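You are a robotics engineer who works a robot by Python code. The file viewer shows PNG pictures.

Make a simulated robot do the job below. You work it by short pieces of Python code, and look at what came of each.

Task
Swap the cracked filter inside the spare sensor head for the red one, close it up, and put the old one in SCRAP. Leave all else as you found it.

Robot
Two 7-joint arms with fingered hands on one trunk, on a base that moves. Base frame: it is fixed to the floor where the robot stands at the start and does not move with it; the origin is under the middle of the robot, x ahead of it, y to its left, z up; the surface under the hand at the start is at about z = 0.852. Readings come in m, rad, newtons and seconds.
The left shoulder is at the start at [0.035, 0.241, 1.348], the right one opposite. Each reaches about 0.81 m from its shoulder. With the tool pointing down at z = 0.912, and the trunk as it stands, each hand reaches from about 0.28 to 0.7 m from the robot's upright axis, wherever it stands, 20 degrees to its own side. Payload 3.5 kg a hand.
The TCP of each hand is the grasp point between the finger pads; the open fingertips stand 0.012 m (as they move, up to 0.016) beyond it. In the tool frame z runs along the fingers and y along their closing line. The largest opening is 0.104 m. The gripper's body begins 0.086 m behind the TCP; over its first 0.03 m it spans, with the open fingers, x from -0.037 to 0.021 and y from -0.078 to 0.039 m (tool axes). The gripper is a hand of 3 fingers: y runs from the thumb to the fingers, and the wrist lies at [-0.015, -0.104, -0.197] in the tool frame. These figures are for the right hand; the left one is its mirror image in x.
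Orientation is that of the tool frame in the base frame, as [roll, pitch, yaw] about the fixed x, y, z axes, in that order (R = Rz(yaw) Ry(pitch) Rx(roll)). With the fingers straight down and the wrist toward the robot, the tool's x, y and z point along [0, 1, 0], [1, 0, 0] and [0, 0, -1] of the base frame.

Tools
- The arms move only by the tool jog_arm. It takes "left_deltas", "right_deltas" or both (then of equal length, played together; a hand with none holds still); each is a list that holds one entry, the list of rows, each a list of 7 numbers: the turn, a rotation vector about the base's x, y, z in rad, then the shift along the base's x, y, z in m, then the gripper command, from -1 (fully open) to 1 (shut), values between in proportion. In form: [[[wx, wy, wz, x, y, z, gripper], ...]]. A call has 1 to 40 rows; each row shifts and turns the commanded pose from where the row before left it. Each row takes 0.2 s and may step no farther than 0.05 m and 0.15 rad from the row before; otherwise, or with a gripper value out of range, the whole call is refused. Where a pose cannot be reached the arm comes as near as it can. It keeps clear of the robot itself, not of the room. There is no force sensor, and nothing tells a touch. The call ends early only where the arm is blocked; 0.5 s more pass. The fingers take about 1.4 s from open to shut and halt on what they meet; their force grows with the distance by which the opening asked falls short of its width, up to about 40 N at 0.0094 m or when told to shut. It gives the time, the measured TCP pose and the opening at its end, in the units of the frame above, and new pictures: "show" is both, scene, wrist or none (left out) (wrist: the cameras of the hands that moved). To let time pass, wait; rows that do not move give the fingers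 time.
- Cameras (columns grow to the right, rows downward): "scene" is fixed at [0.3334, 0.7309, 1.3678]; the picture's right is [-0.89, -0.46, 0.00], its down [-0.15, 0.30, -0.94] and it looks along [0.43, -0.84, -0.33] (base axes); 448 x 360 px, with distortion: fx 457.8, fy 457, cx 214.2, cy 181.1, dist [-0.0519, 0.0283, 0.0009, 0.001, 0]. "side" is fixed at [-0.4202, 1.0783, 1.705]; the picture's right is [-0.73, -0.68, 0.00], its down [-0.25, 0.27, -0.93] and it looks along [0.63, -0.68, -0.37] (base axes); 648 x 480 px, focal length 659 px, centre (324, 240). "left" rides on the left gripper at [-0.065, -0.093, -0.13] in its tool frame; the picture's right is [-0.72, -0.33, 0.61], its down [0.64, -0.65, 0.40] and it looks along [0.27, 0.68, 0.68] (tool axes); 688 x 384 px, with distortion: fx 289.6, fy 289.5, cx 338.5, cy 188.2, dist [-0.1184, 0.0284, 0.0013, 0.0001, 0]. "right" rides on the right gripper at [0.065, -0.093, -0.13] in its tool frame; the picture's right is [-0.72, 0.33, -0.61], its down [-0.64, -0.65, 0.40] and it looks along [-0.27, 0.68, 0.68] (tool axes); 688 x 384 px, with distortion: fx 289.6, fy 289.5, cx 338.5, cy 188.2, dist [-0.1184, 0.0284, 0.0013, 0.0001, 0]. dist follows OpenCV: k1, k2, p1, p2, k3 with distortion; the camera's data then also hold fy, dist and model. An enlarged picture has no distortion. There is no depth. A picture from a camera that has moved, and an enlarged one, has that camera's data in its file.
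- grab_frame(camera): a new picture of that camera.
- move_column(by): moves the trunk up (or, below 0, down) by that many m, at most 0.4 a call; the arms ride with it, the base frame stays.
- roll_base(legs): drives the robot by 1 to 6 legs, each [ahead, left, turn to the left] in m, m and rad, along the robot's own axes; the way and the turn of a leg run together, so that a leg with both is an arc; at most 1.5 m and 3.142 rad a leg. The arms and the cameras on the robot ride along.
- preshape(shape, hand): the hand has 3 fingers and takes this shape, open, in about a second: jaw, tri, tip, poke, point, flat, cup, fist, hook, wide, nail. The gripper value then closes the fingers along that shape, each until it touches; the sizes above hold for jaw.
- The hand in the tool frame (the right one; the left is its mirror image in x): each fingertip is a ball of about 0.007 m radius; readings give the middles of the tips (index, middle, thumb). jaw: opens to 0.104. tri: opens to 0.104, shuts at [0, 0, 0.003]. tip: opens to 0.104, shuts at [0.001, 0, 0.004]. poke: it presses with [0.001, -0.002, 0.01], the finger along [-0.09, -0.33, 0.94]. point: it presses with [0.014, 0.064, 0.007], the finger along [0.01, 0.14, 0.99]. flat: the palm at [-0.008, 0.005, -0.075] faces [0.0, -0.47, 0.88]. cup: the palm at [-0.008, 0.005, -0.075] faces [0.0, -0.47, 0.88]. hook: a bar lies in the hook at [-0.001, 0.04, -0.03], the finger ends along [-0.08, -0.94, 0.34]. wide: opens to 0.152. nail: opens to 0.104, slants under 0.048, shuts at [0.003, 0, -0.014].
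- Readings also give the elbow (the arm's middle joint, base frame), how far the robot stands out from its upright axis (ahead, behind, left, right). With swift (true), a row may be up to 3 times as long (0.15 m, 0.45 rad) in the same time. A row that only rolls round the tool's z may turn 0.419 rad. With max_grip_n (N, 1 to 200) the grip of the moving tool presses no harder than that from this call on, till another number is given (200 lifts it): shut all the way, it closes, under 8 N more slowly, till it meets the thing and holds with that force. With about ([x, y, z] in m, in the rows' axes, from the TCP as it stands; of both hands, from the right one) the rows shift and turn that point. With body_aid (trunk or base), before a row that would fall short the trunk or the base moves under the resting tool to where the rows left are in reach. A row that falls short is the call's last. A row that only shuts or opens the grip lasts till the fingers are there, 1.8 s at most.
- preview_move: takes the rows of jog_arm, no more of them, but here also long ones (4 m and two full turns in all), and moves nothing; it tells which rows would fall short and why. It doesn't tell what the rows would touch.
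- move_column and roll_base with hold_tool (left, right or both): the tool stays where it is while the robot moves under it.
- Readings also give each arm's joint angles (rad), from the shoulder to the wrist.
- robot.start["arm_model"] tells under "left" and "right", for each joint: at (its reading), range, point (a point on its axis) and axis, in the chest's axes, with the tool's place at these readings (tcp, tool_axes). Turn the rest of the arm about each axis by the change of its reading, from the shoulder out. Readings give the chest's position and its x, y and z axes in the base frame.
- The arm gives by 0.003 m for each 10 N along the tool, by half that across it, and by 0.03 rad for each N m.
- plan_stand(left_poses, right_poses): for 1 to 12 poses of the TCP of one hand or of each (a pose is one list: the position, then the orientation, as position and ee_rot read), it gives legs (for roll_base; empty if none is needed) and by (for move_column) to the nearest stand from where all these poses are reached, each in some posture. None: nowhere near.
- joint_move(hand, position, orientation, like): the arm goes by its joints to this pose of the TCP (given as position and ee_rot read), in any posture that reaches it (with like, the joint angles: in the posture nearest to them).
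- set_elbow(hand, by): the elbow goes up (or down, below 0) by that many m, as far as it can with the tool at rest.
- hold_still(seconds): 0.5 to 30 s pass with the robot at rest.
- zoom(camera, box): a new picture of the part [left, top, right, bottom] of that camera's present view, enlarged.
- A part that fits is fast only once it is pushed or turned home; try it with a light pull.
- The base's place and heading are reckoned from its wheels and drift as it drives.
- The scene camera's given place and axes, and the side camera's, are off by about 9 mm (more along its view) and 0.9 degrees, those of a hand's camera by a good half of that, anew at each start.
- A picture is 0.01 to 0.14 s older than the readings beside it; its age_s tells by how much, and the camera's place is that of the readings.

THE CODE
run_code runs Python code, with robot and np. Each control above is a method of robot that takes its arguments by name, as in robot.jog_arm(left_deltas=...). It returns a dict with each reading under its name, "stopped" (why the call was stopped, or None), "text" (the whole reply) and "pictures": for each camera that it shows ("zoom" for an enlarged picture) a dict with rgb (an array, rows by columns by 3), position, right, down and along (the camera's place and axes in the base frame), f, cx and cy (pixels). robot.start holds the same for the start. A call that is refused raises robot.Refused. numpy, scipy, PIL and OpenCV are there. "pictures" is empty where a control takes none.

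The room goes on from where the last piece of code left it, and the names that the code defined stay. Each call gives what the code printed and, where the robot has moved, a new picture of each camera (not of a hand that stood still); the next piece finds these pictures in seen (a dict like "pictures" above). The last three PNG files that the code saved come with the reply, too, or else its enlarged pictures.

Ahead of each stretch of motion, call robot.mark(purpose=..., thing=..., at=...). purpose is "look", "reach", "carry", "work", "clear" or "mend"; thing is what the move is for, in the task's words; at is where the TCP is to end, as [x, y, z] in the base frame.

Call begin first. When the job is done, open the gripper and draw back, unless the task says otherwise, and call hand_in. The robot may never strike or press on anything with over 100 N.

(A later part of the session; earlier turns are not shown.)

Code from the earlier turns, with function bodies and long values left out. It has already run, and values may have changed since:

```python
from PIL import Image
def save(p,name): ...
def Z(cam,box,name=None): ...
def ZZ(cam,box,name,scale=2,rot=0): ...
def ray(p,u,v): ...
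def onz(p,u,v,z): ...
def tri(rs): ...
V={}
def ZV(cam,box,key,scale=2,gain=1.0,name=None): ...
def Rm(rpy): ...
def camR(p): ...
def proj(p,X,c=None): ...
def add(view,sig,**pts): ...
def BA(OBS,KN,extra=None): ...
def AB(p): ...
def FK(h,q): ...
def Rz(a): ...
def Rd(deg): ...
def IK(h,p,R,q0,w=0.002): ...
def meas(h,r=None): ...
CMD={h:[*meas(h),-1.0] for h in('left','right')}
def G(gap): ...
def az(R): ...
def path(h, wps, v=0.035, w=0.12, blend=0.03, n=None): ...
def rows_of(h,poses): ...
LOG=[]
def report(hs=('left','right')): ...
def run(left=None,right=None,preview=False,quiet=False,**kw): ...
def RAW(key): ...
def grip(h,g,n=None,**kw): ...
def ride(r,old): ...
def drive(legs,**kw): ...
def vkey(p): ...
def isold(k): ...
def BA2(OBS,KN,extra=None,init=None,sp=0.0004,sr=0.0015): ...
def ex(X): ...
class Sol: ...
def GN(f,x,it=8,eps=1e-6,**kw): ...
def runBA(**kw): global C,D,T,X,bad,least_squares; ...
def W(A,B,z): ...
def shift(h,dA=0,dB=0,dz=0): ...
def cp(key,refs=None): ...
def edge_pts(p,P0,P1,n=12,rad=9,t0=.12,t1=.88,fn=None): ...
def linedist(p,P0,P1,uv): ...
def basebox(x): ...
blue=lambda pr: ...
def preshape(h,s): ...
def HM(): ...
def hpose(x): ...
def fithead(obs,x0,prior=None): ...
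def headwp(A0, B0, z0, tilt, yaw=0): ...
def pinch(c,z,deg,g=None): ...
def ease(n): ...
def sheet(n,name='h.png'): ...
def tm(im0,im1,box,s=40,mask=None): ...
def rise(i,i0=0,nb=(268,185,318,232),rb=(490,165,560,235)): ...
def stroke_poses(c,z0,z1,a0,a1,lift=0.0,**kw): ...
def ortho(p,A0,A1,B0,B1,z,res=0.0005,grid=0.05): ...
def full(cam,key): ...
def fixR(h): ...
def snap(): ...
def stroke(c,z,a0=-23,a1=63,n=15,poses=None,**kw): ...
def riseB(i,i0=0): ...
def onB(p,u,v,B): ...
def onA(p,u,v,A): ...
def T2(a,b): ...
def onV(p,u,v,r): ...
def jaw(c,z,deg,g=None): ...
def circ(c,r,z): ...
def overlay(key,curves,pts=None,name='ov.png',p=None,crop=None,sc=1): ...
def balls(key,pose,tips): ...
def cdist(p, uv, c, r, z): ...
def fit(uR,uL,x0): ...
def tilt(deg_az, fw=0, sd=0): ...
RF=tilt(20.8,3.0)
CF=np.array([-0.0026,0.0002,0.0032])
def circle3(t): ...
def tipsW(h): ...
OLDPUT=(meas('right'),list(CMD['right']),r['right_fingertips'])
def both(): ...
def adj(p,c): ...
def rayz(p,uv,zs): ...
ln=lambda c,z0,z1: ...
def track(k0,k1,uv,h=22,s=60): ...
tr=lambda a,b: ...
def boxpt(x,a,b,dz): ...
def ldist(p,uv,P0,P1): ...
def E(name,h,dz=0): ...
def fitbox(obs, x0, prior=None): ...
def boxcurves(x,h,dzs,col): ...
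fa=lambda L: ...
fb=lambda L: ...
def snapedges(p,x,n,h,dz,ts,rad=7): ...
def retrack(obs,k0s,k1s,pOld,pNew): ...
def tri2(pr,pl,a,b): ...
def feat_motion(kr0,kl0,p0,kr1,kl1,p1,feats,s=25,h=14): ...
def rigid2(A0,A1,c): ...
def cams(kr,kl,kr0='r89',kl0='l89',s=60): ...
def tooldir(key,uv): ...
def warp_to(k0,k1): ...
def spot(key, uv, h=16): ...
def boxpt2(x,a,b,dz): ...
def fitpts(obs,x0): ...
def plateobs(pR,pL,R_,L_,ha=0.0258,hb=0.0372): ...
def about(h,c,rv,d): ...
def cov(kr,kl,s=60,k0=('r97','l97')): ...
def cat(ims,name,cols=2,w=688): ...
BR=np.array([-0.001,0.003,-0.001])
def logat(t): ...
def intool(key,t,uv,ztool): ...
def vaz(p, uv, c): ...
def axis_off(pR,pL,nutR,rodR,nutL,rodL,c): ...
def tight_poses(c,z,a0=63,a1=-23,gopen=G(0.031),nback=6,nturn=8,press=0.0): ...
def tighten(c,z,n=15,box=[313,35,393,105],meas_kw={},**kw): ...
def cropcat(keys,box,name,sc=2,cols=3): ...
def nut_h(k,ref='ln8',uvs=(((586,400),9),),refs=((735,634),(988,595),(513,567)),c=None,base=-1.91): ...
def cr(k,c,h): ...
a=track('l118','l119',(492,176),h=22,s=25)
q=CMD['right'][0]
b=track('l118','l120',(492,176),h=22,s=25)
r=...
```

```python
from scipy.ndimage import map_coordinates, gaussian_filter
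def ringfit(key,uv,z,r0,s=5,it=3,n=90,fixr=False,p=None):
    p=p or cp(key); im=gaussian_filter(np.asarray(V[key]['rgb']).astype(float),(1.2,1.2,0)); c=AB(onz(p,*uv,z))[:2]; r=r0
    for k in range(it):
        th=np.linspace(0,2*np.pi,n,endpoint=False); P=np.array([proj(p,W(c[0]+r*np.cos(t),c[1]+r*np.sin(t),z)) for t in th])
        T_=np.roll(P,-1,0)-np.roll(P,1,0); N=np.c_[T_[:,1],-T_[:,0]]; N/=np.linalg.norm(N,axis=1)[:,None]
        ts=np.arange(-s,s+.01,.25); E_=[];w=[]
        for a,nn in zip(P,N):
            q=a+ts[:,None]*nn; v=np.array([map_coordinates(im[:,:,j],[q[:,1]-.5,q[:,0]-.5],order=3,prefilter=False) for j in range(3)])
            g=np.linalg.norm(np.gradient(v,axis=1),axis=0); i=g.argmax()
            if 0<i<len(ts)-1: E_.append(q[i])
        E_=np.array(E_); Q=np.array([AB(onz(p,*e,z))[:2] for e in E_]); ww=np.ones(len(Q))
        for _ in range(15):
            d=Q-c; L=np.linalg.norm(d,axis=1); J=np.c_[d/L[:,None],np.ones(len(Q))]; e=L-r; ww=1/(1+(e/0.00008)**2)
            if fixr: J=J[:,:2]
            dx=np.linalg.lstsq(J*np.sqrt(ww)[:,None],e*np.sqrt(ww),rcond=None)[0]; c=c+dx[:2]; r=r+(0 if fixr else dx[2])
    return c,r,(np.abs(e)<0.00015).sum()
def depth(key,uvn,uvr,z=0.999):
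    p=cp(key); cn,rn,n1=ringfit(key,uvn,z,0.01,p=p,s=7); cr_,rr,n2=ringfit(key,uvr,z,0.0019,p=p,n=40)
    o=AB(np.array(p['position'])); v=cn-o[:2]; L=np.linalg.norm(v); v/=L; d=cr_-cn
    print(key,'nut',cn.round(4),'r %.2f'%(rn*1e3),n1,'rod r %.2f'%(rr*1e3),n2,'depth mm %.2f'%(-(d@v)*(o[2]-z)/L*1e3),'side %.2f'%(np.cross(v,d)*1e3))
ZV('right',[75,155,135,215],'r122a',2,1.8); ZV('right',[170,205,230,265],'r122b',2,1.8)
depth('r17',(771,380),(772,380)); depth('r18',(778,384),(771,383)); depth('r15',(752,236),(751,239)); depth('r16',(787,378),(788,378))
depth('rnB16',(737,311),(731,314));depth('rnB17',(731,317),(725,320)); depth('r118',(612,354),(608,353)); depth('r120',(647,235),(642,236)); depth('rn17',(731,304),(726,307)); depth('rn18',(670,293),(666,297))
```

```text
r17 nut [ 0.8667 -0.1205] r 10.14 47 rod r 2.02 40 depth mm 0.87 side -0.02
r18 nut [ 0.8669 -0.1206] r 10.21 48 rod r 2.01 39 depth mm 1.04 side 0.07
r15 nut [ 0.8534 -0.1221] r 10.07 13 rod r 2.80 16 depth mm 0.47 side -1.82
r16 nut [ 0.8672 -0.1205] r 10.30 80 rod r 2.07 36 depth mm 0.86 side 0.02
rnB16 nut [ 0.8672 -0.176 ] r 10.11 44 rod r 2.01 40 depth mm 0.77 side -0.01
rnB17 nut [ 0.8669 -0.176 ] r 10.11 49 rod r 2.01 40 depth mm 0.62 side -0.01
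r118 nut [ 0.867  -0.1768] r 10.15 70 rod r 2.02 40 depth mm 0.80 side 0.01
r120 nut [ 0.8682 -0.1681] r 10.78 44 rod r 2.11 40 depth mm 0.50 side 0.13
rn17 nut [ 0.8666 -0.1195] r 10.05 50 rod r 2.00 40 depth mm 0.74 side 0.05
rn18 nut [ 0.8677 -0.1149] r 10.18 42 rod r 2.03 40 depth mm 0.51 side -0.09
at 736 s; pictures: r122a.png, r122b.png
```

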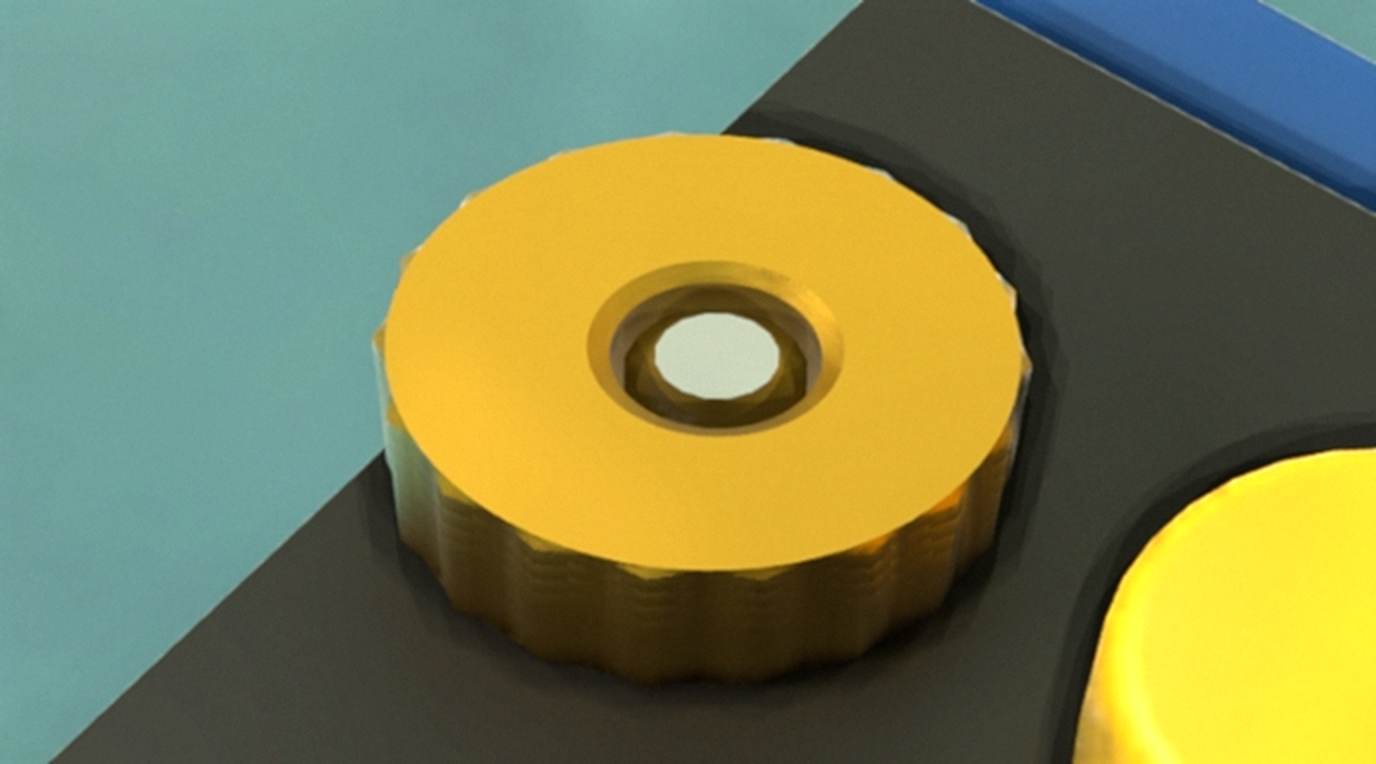

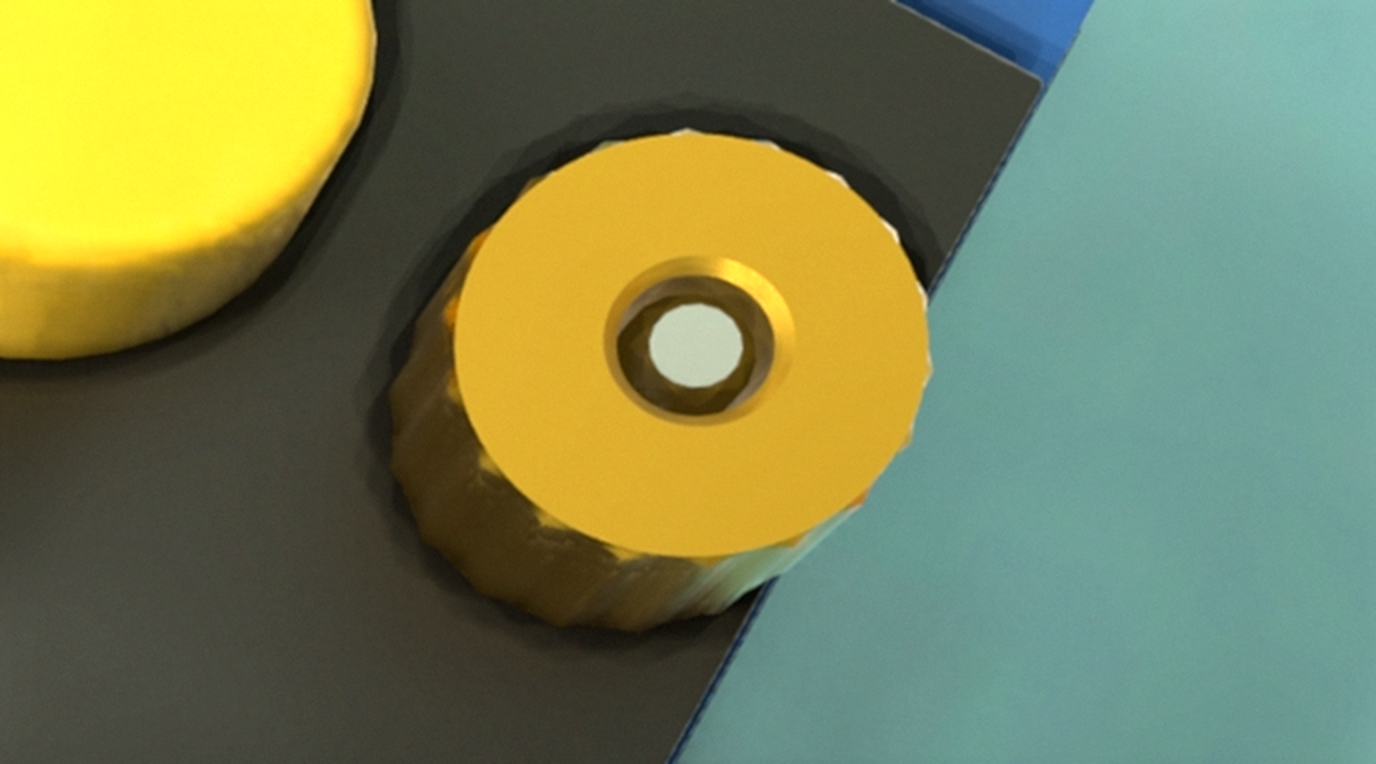

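```python
depth('r122a',(715,348),(717,355)); depth('r122b',(698,340),(696,345))
Image.fromarray(V['l16']['rgb']).save('a.png'); print(AB(np.array(V['l16']['position'])),V['l16']['f'])
ZV('right',[270,230,450,384],'r123',2,1.8)
```

```text
r122a nut [ 0.8684 -0.1203] r 10.20 86 rod r 2.00 40 depth mm 0.81 side 0.01
r122b nut [ 0.8683 -0.1758] r 10.22 82 rod r 2.01 40 depth mm 0.85 side -0.00
[0.8073 0.1793 1.1981] 1430.4
at 736 s; pictures: a.png, r123.png
```

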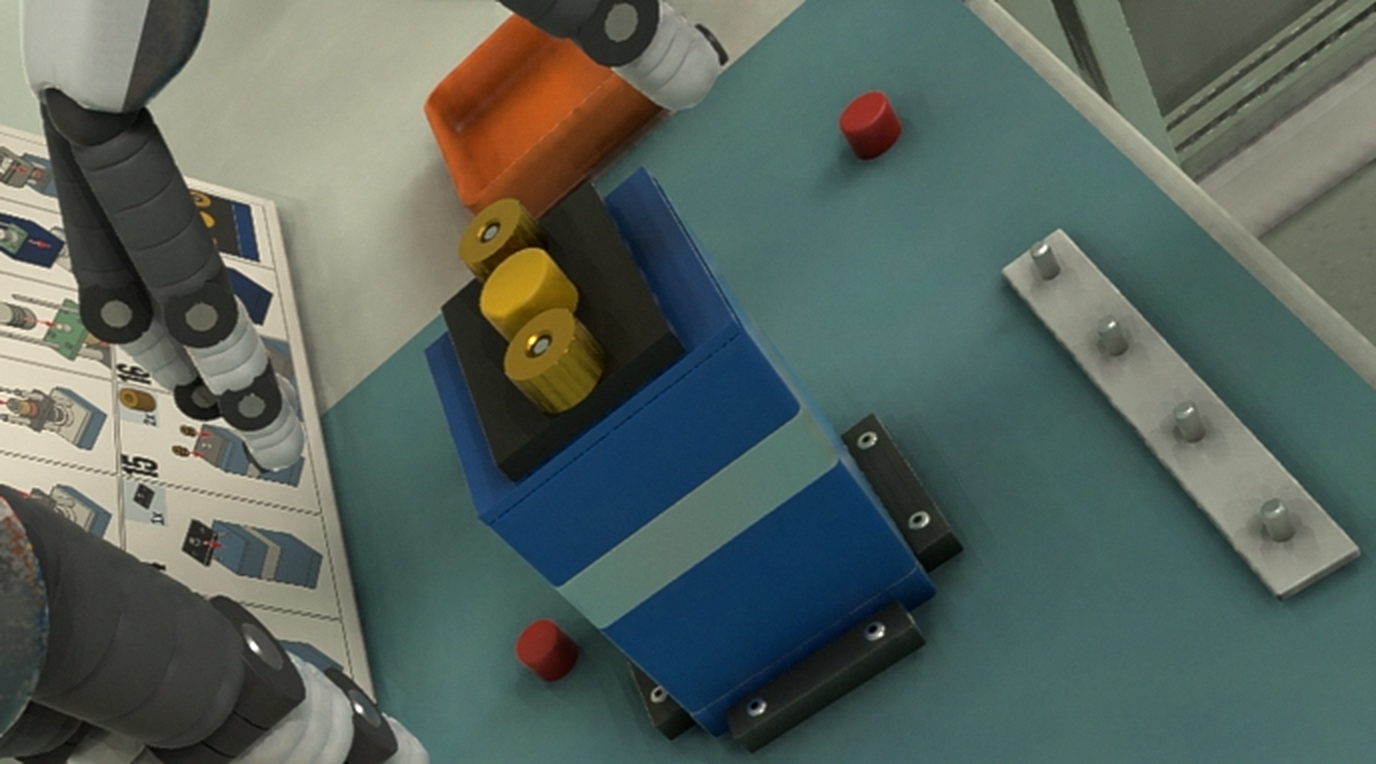

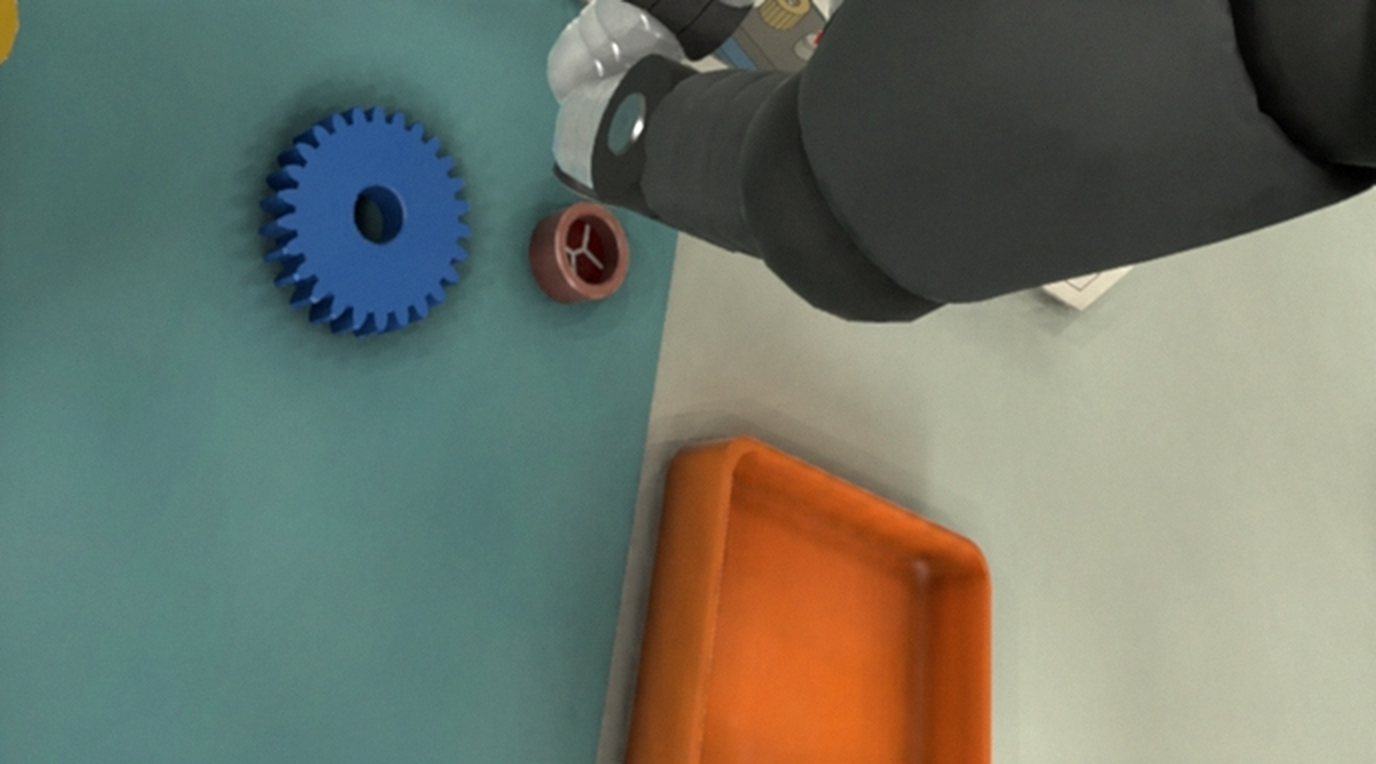

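```python
ZV('left',[310,0,420,90],'l123',2,1.6)
pR=cp('r123'); pL=cp('l121')
print(AB(onz(pR,592,252,0.865)))
print(tri2(pR,pL,(742,440),(490,148)),tri2(pR,pL,(985,560),(436,18)))
full('right','rf123'); full('left','lf123'); cat([V['rf123']['rgb'],V['lf123']['rgb']],'a.png',cols=1,w=1200)
```

```text
[ 0.9421 -0.3712  0.865 ]
[ 0.9079 -0.4283  0.8718] [ 0.9066 -0.5318  0.873 ]
at 736 s; pictures: l123.png, a.png
```

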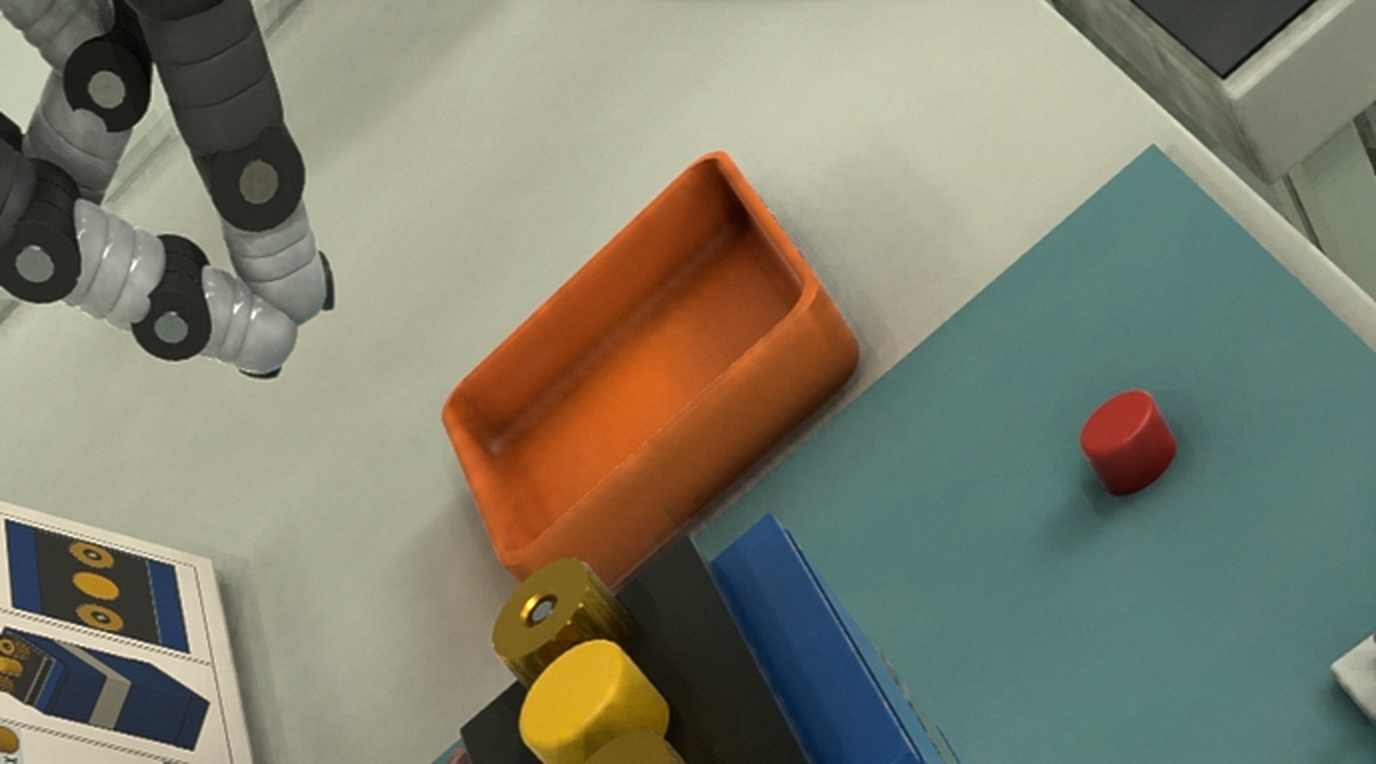

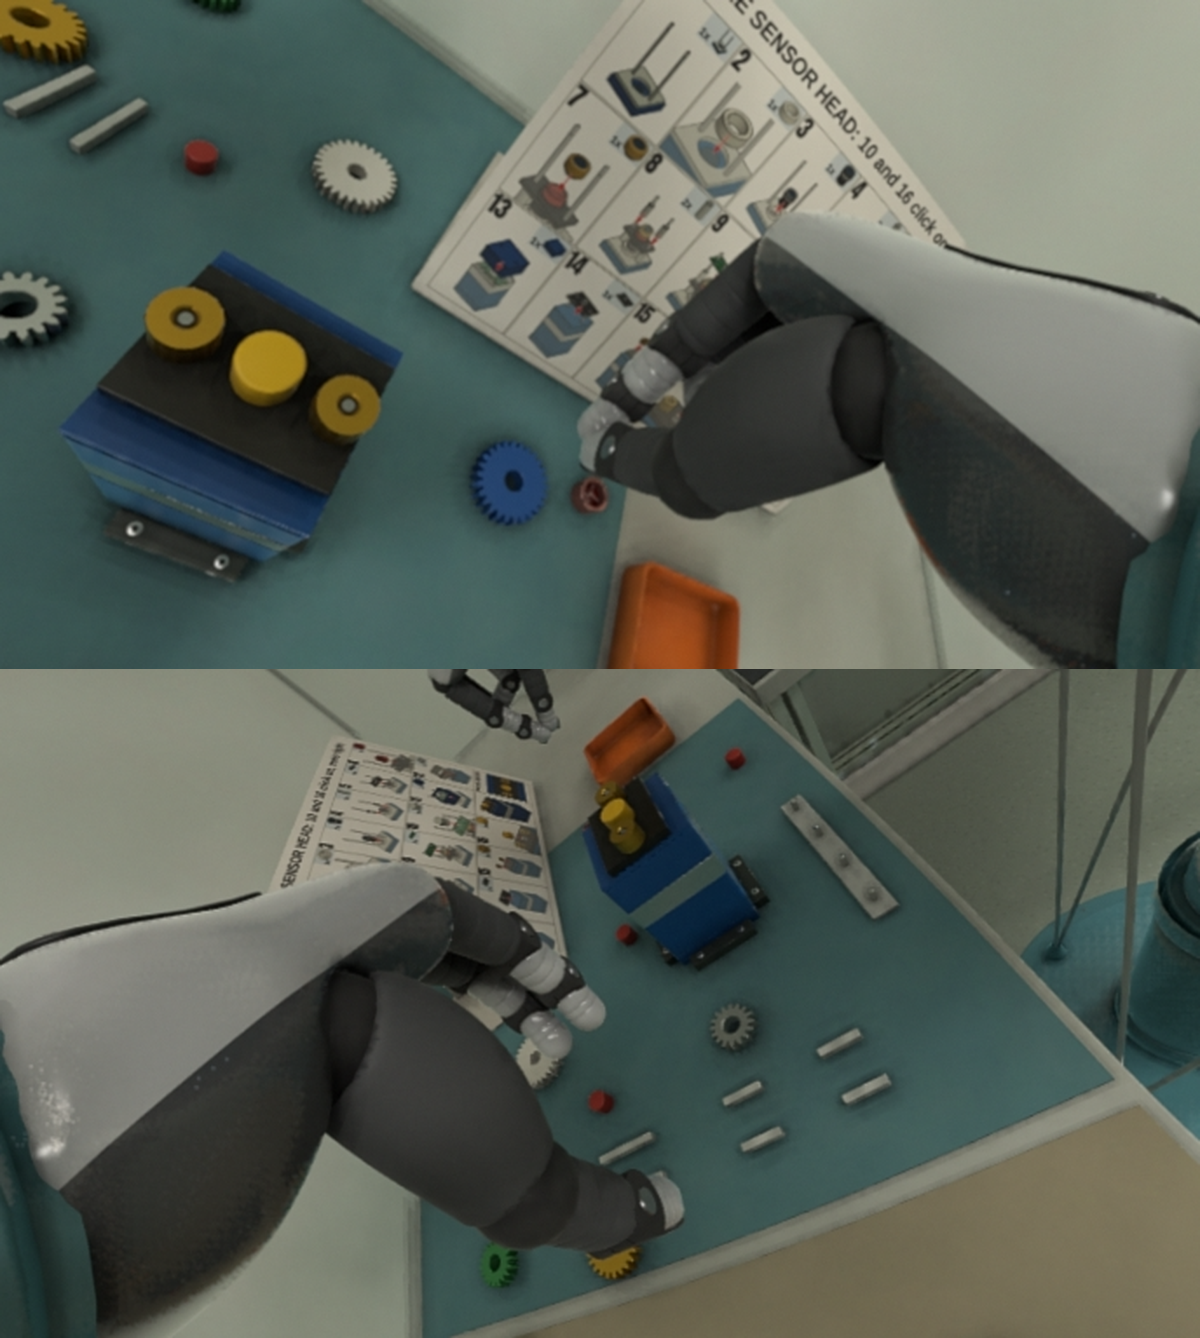

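```python
pL=cp('l123')
for z in (0.873,0.88): print(z,[AB(onz(pL,*u,z)).round(3) for u in [(505,562),(443,410),(718,152),(818,295)]])
print(tri2(pR,pL,(742,440),(505,562)),tri2(pR,pL,(985,560),(443,410)))
print(AB(onz(pL,858,365,0.852)),AB(onz(pR,668,470,0.852)), AB(onz(pR,920,572,0.856)),AB(onz(pL,495,450,0.856)),tri2(pR,pL,(920,572),(495,450)))
print(OLDPUT,CF,az(RF))
for r in LOG:
    p,R=meas('right',r)
    if AB(p)[1]<-0.33 and r['clock']>100 and AB(p)[0]>0.9: print(r['clock'],AB(p).round(4),'az %.1f'%az(R),R[2].round(3),r['right_finger_gap'],r['right_fingertips'],r['right_joint angles'])
for k in V:
    if V[k].get('cam')=='right':
        o=AB(np.array(V[k]['position']))
        if o[1]<-0.25 and o[0]>0.8: print(k,o.round(3))
```

```text
0.873 [array([ 0.908, -0.433,  0.873]), array([ 0.908, -0.532,  0.873]), array([ 0.799, -0.532,  0.873]), array([ 0.8  , -0.428,  0.873])]
0.88 [array([ 0.906, -0.42 ,  0.88 ]), array([ 0.905, -0.517,  0.88 ]), array([ 0.8  , -0.517,  0.88 ]), array([ 0.8  , -0.416,  0.88 ])]
[ 0.9064 -0.4225  0.8788] [ 0.9074 -0.5323  0.8729]
[ 0.8008 -0.4239  0.852 ] [ 0.9002 -0.4204  0.852 ] [ 0.9015 -0.5223  0.856 ] [ 0.9019 -0.5229  0.856 ] [ 0.9016 -0.522   0.8564]
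((array([ 1.0081, -0.0206,  0.8674]), array([[-0.3506,  0.935 ,  0.0527],
       [ 0.9365,  0.3502,  0.0176],
       [-0.002 ,  0.0556, -0.9985]])), [array([ 1.0093, -0.0252,  0.8695]), array([[-0.3551,  0.9335,  0.0489],
       [ 0.9348,  0.3546,  0.0186],
       [-0.    ,  0.0523, -0.9986]]), 1.0], [[0.006, 0.017, 0.0024], [-0.0103, 0.0172, 0.0041], [0.0009, -0.0173, 0.0034]]) [-0.0026  0.0002  0.0032] 20.799999999999997
380.9 [ 0.9395 -0.3653  0.8753] az 20.6 [ 0.001  0.055 -0.999] 0.0208 [[0.006, 0.017, 0.0024], [-0.0103, 0.0172, 0.0041], [0.0009, -0.0173, 0.0034]] [0.421, 0.703, -0.63, 1.41, 0.475, -0.759, 0.503]
382.0 [ 0.9403 -0.3641  0.8674] az 20.5 [-0.002  0.056 -0.998] 0.0208 [[0.006, 0.017, 0.0024], [-0.0103, 0.0172, 0.0041], [0.0009, -0.0173, 0.0034]] [0.421, 0.691, -0.634, 1.382, 0.469, -0.737, 0.496]
383.4 [ 0.9402 -0.364   0.8674] az 20.5 [-0.001  0.056 -0.998] 0.038 [[0.006, 0.0273, 0.0044], [-0.0105, 0.0268, 0.0043], [0.0003, -0.0278, 0.0043]] [0.421, 0.691, -0.634, 1.382, 0.469, -0.737, 0.497]
r60 [ 0.839 -0.301  0.999]
r61 [ 0.841 -0.302  0.992]
r62 [ 0.84  -0.302  0.992]
at 736 s; pictures: none, as the robot has not moved
```

```python
FO=np.array([0.941,-0.3685]); RG=tilt(20.8,2)
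h=W(*FO,0.888)-RG@CF*[1,1,0]
robot.mark(purpose='reach',thing='cracked filter',at=h.tolist())
preshape('right','jaw')
ps=path('right',[(W(0.925,-0.345,0.96)-BR,RG,G(0.06)),(h+[0,0,0.025]-BR,None,G(0.044)),(h-BR,None,G(0.042))],v=[0.035,0.03,0.015])
r=run(right=ps)
ZV('right',[250,190,420,330],'r124',2,1.8)
```

```text
[[0.005, 0.0538, 0.0044], [-0.0133, 0.05, 0.0039], [0.0002, -0.0561, 0.003]] 0.0952
right pos [ 1.0079 -0.0227  0.8888] room [ 0.9394 -0.3661  0.8888] az 21.7 err mm [-2.2  2.4 -0.2] mrad [-4. -6. 15.] gap 0.0407 q [ 0.37  0.63 -0.45  1.44  0.49 -0.86  0.33]
t 739.2 stopped None chest [0.4178, 0.1169, 1.349]
at 739 s; pictures: scene, right, side, r124.png
```

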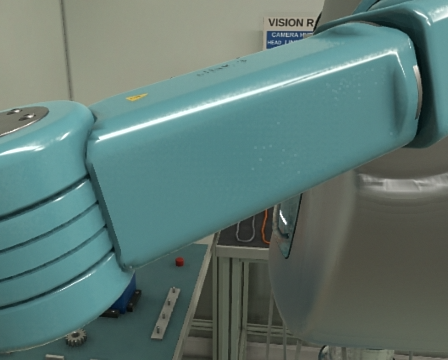

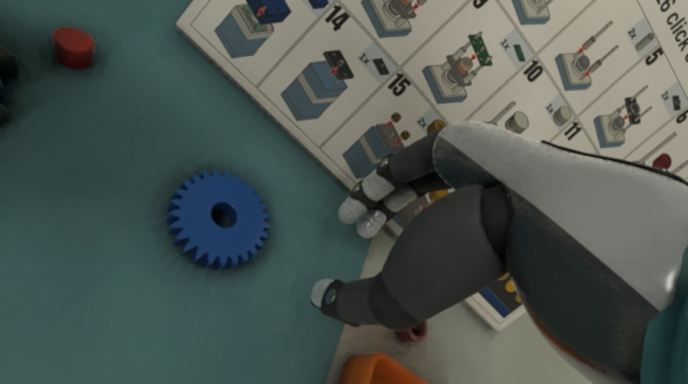

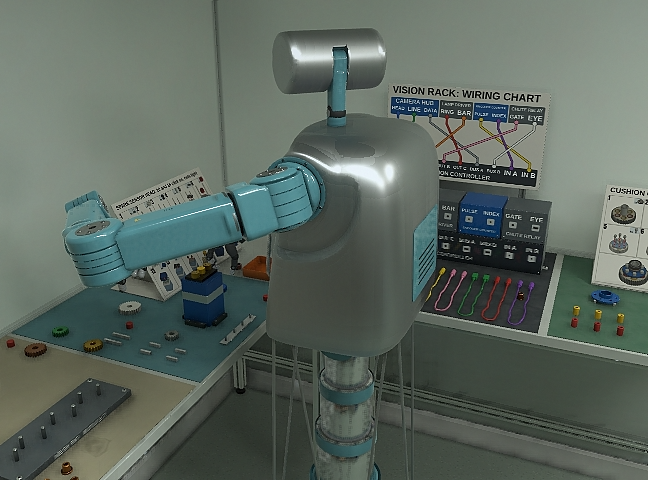

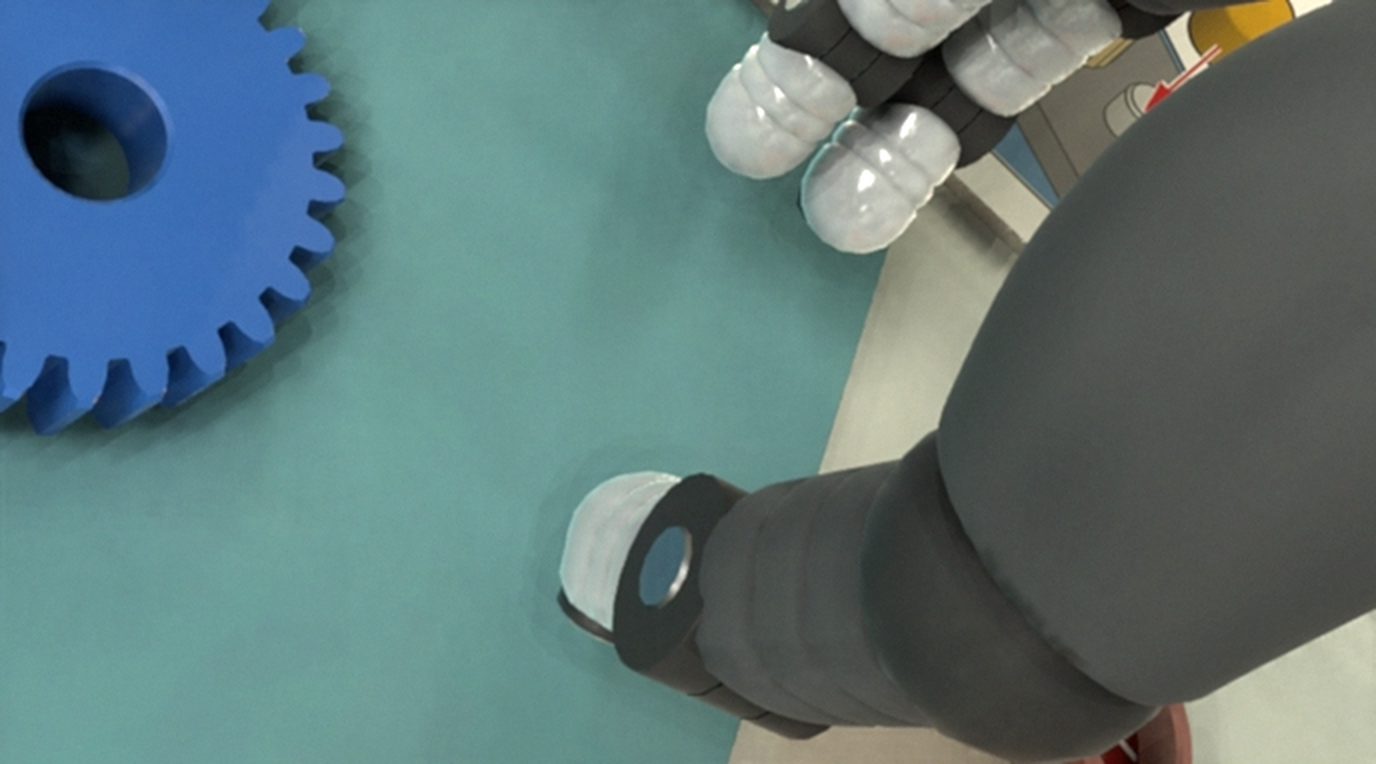

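```python
ZV('right',[330,284,470,384],'r125',2,1.8); ZV('left',[290,0,420,110],'l125',2,1.6); ZV('side',[200,225,290,295],'s125',2,1.6)
print(LOG[-1]['text'])
for x in ps: print(AB(x[0]).round(3),round(x[2],2))
```

```text
clock: 739.2
left_position: [0.8008, 0.3966, 1.0689]
left_ee_rot: [-3.14, 0.002, 0.526]
left_finger_gap: 0.0602
left_shape: jaw
left_fingertips: [[-0.0063, 0.0371, 0.0045], [0.0101, 0.0367, 0.0043], [0.0007, -0.0378, 0.0019]]
left_joint angles: [1.335, 0.761, -1.445, 1.632, 1.742, -0.977, -0.654]
left_elbow: [0.5043, 0.607, 1.288]
right_position: [1.0079, -0.0227, 0.8888]
right_ee_rot: [3.103, 0.006, 1.949]
right_finger_gap: 0.0407
right_shape: jaw
right_fingertips: [[0.0059, 0.0263, 0.0039], [-0.0107, 0.0286, 0.0035], [-0.001, -0.0281, 0.0029]]
right_joint angles: [0.37, 0.634, -0.454, 1.436, 0.492, -0.855, 0.33]
right_elbow: [0.6743, -0.2218, 1.1212]
right joints allow a turn about the tool's z of: [2.094, -1.396]
trunk travel left (down, up): [-0.443, 0.311]
robot x, y, heading: [0.4047, 0.1094, 0.35]
stands out: [0.586, 0.24, 0.496, 0.482]
chest position: [0.4178, 0.1169, 1.349]
chest axes: [[0.9388, 0.3419, -0.0416], [-0.3422, 0.9396, 0.0], [0.0391, 0.0142, 0.9991]]
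[ 0.883 -0.258  1.033] -0.93
[ 0.893 -0.28   1.015] -0.74
[ 0.905 -0.305  0.995] -0.52
[ 0.917 -0.331  0.975] -0.3
[ 0.927 -0.35   0.952] -0.11
[ 0.936 -0.363  0.928] 0.06
[ 0.94  -0.369  0.907] 0.16
[ 0.941 -0.369  0.894] 0.18
[ 0.941 -0.369  0.889] 0.19
at 739 s; pictures: r125.png, l125.png, s125.png
```

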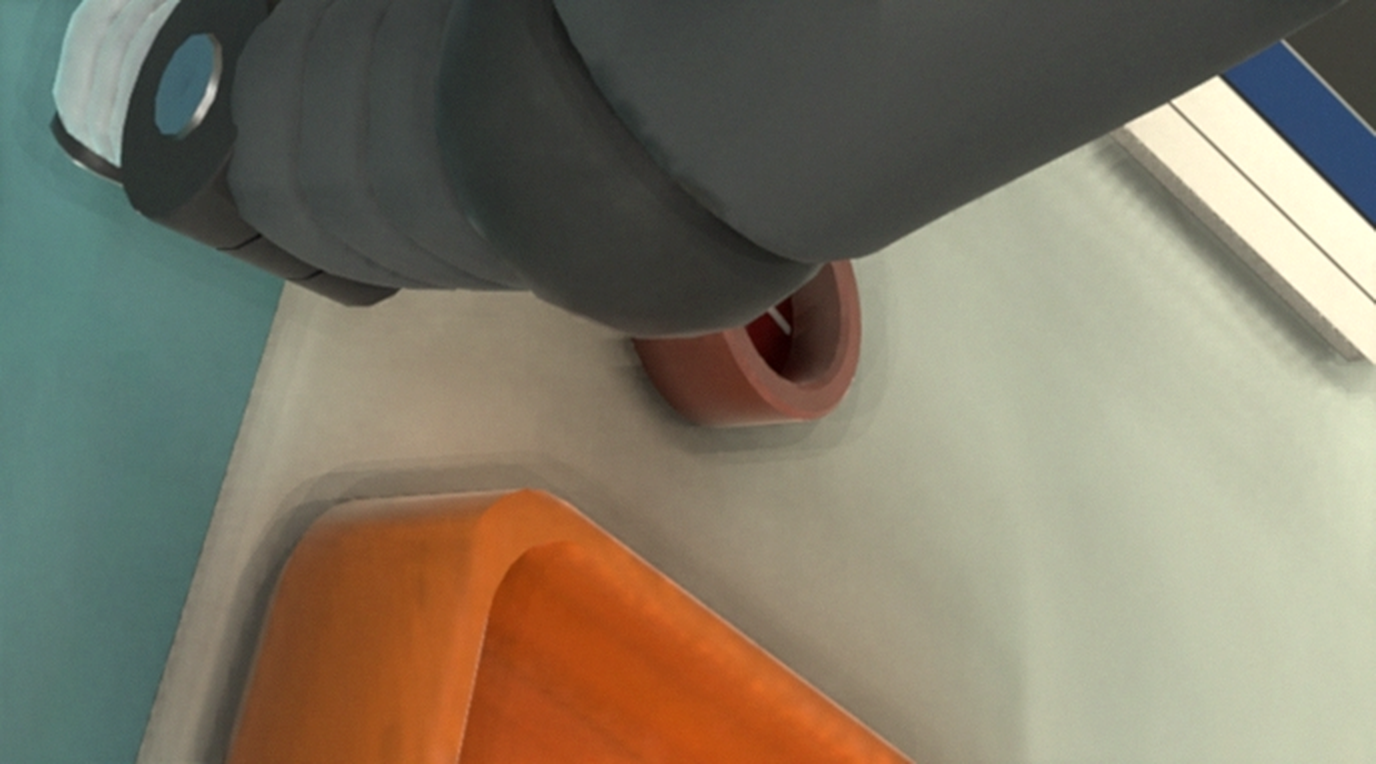

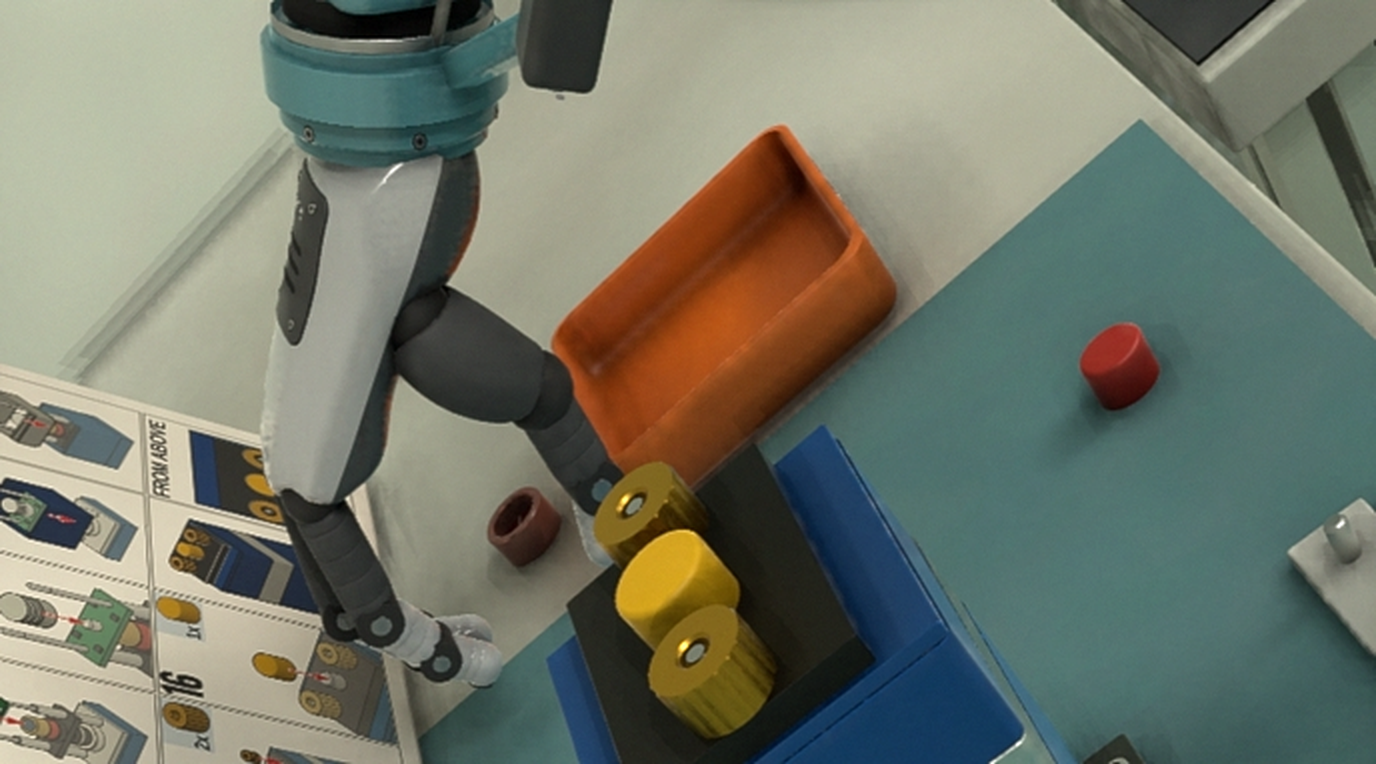

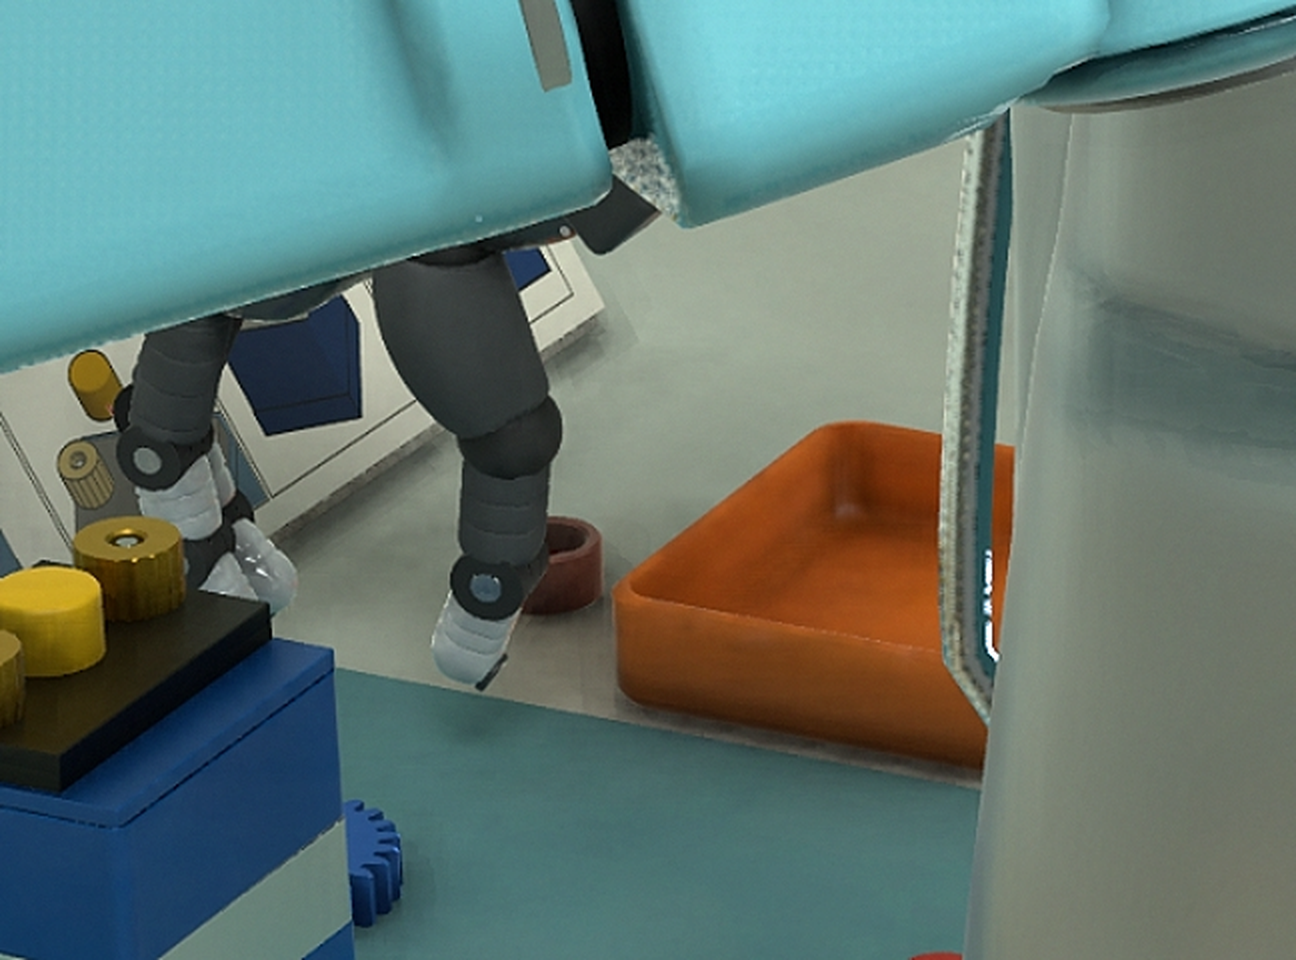

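```python
pR=cp('r125'); pL=cp('l125'); pr2=cp('r124')
print('gear',AB(onz(pr2,97,132,0.865)),AB(onz(cp('r123'),380,214,0.865)))
print('tray',[AB(onz(pL,*u,0.876)).round(3) for u in [(552,338),(778,126),(862,240)]],[AB(onz(cp('l123'),*u,0.876)).round(3) for u in [(443,410),(718,152),(818,295)]])
uvR=[(722,335),(745,382),(775,410),(805,419),(838,400),(858,360),(860,310),(851,265)]
uvL=[(489,530),(497,506),(512,493),(530,488),(541,494),(535,520),(515,538),(497,543)]
s=GN(lambda x:np.r_[cdist(pR,uvR,x[:2],0.013,x[2]),cdist(pL,uvL,x[:2],0.013,x[2])*0.3],np.array([0.945,-0.465,0.864])); print(s.x,s.fun.round(1))
s2=GN(lambda x:cdist(pR,uvR,x[:2],x[2],0.864),np.array([0.945,-0.465,0.013])); print(s2.x,s2.fun.round(1))
print('board corner',AB(onz(pR,1352,358,0.852)),AB(onz(pR,1115,135,0.852)))
cat([cr('l125',(522,525),60)],'a.png',cols=1,w=600)
```

```text
gear [ 0.9237 -0.3039  0.865 ] [ 0.9252 -0.3045  0.865 ]
tray [array([ 0.906, -0.527,  0.876]), array([ 0.8  , -0.527,  0.876]), array([ 0.799, -0.425,  0.876])] [array([ 0.907, -0.526,  0.876]), array([ 0.8  , -0.526,  0.876]), array([ 0.8  , -0.423,  0.876])]
[ 0.9479 -0.4611  0.8674] [-0.9  1.8  1.  -0.3 -2.4  1.2  1.3  0.6 -0.6  0.4 -0.1 -1.2  0.   1.2  0.7 -0. ]
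[ 0.9506 -0.4648  0.0135] [-1.7  1.4  1.   0.  -2.1  1.1  0.8 -0.2]
board corner [ 1.0188 -0.6083  0.852 ] [ 1.0194 -0.5454  0.852 ]
at 739 s; pictures: a.png
```

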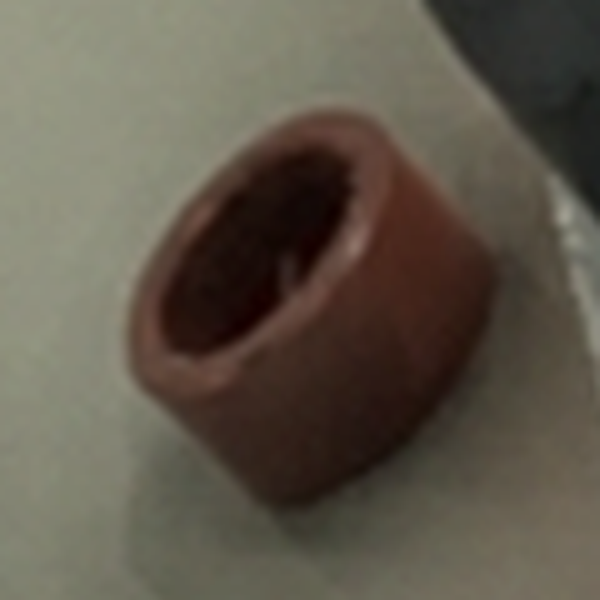

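```python
FO=np.array([0.9485,-0.4625]); RG=tilt(-25,2)
h=W(*FO,0.897)-RG@CF*[1,1,0]
robot.mark(purpose='mend',thing='cracked filter',at=h.tolist())
ps=path('right',[(shift('right',0,-0.012,0.022),tilt(15,2),None),(h+[0,0,0.016]-BR,RG,None),(h-BR,None,None)],v=[0.012,0.014,0.007],w=0.1)
run(right=ps,preview=True)
```

```text
13 rows: every row is in reach
right fingertips at the last pose, as now bent (base frame): [[1.079, -0.115, 0.895], [1.072, -0.13, 0.895], [1.025, -0.097, 0.893]]
at 739 s; pictures: scene, side
```

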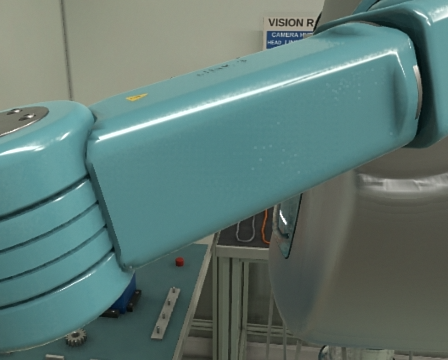

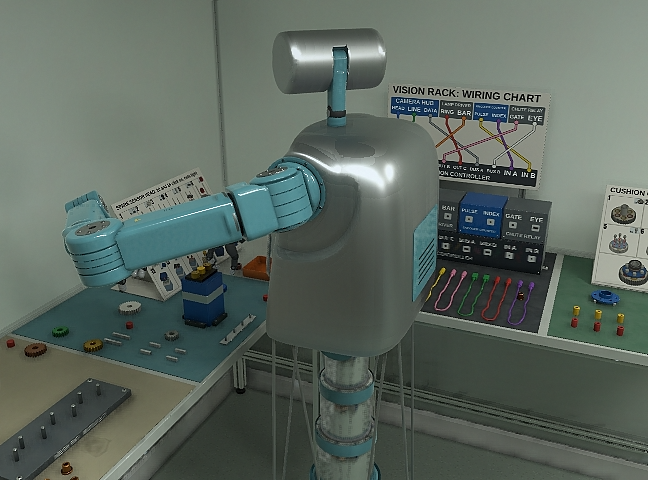

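```python
r=run(right=ps)
ZV('right',[250,190,420,330],'r126',2,1.8); ZV('left',[290,0,420,110],'l126',2,1.6)
```

```text
right pos [ 1.0522 -0.1078  0.8973] room [ 0.9519 -0.4612  0.8973] az -24.3 err mm [ 0.9  2.9 -0.7] mrad [-0. -1. 12.] gap 0.0427 q [ 0.44  0.49 -0.28  1.3  -0.   -1.18  0.99]
t 742.4 stopped None chest [0.4178, 0.117, 1.3488]
at 742 s; pictures: scene, right, side, r126.png, l126.png
```

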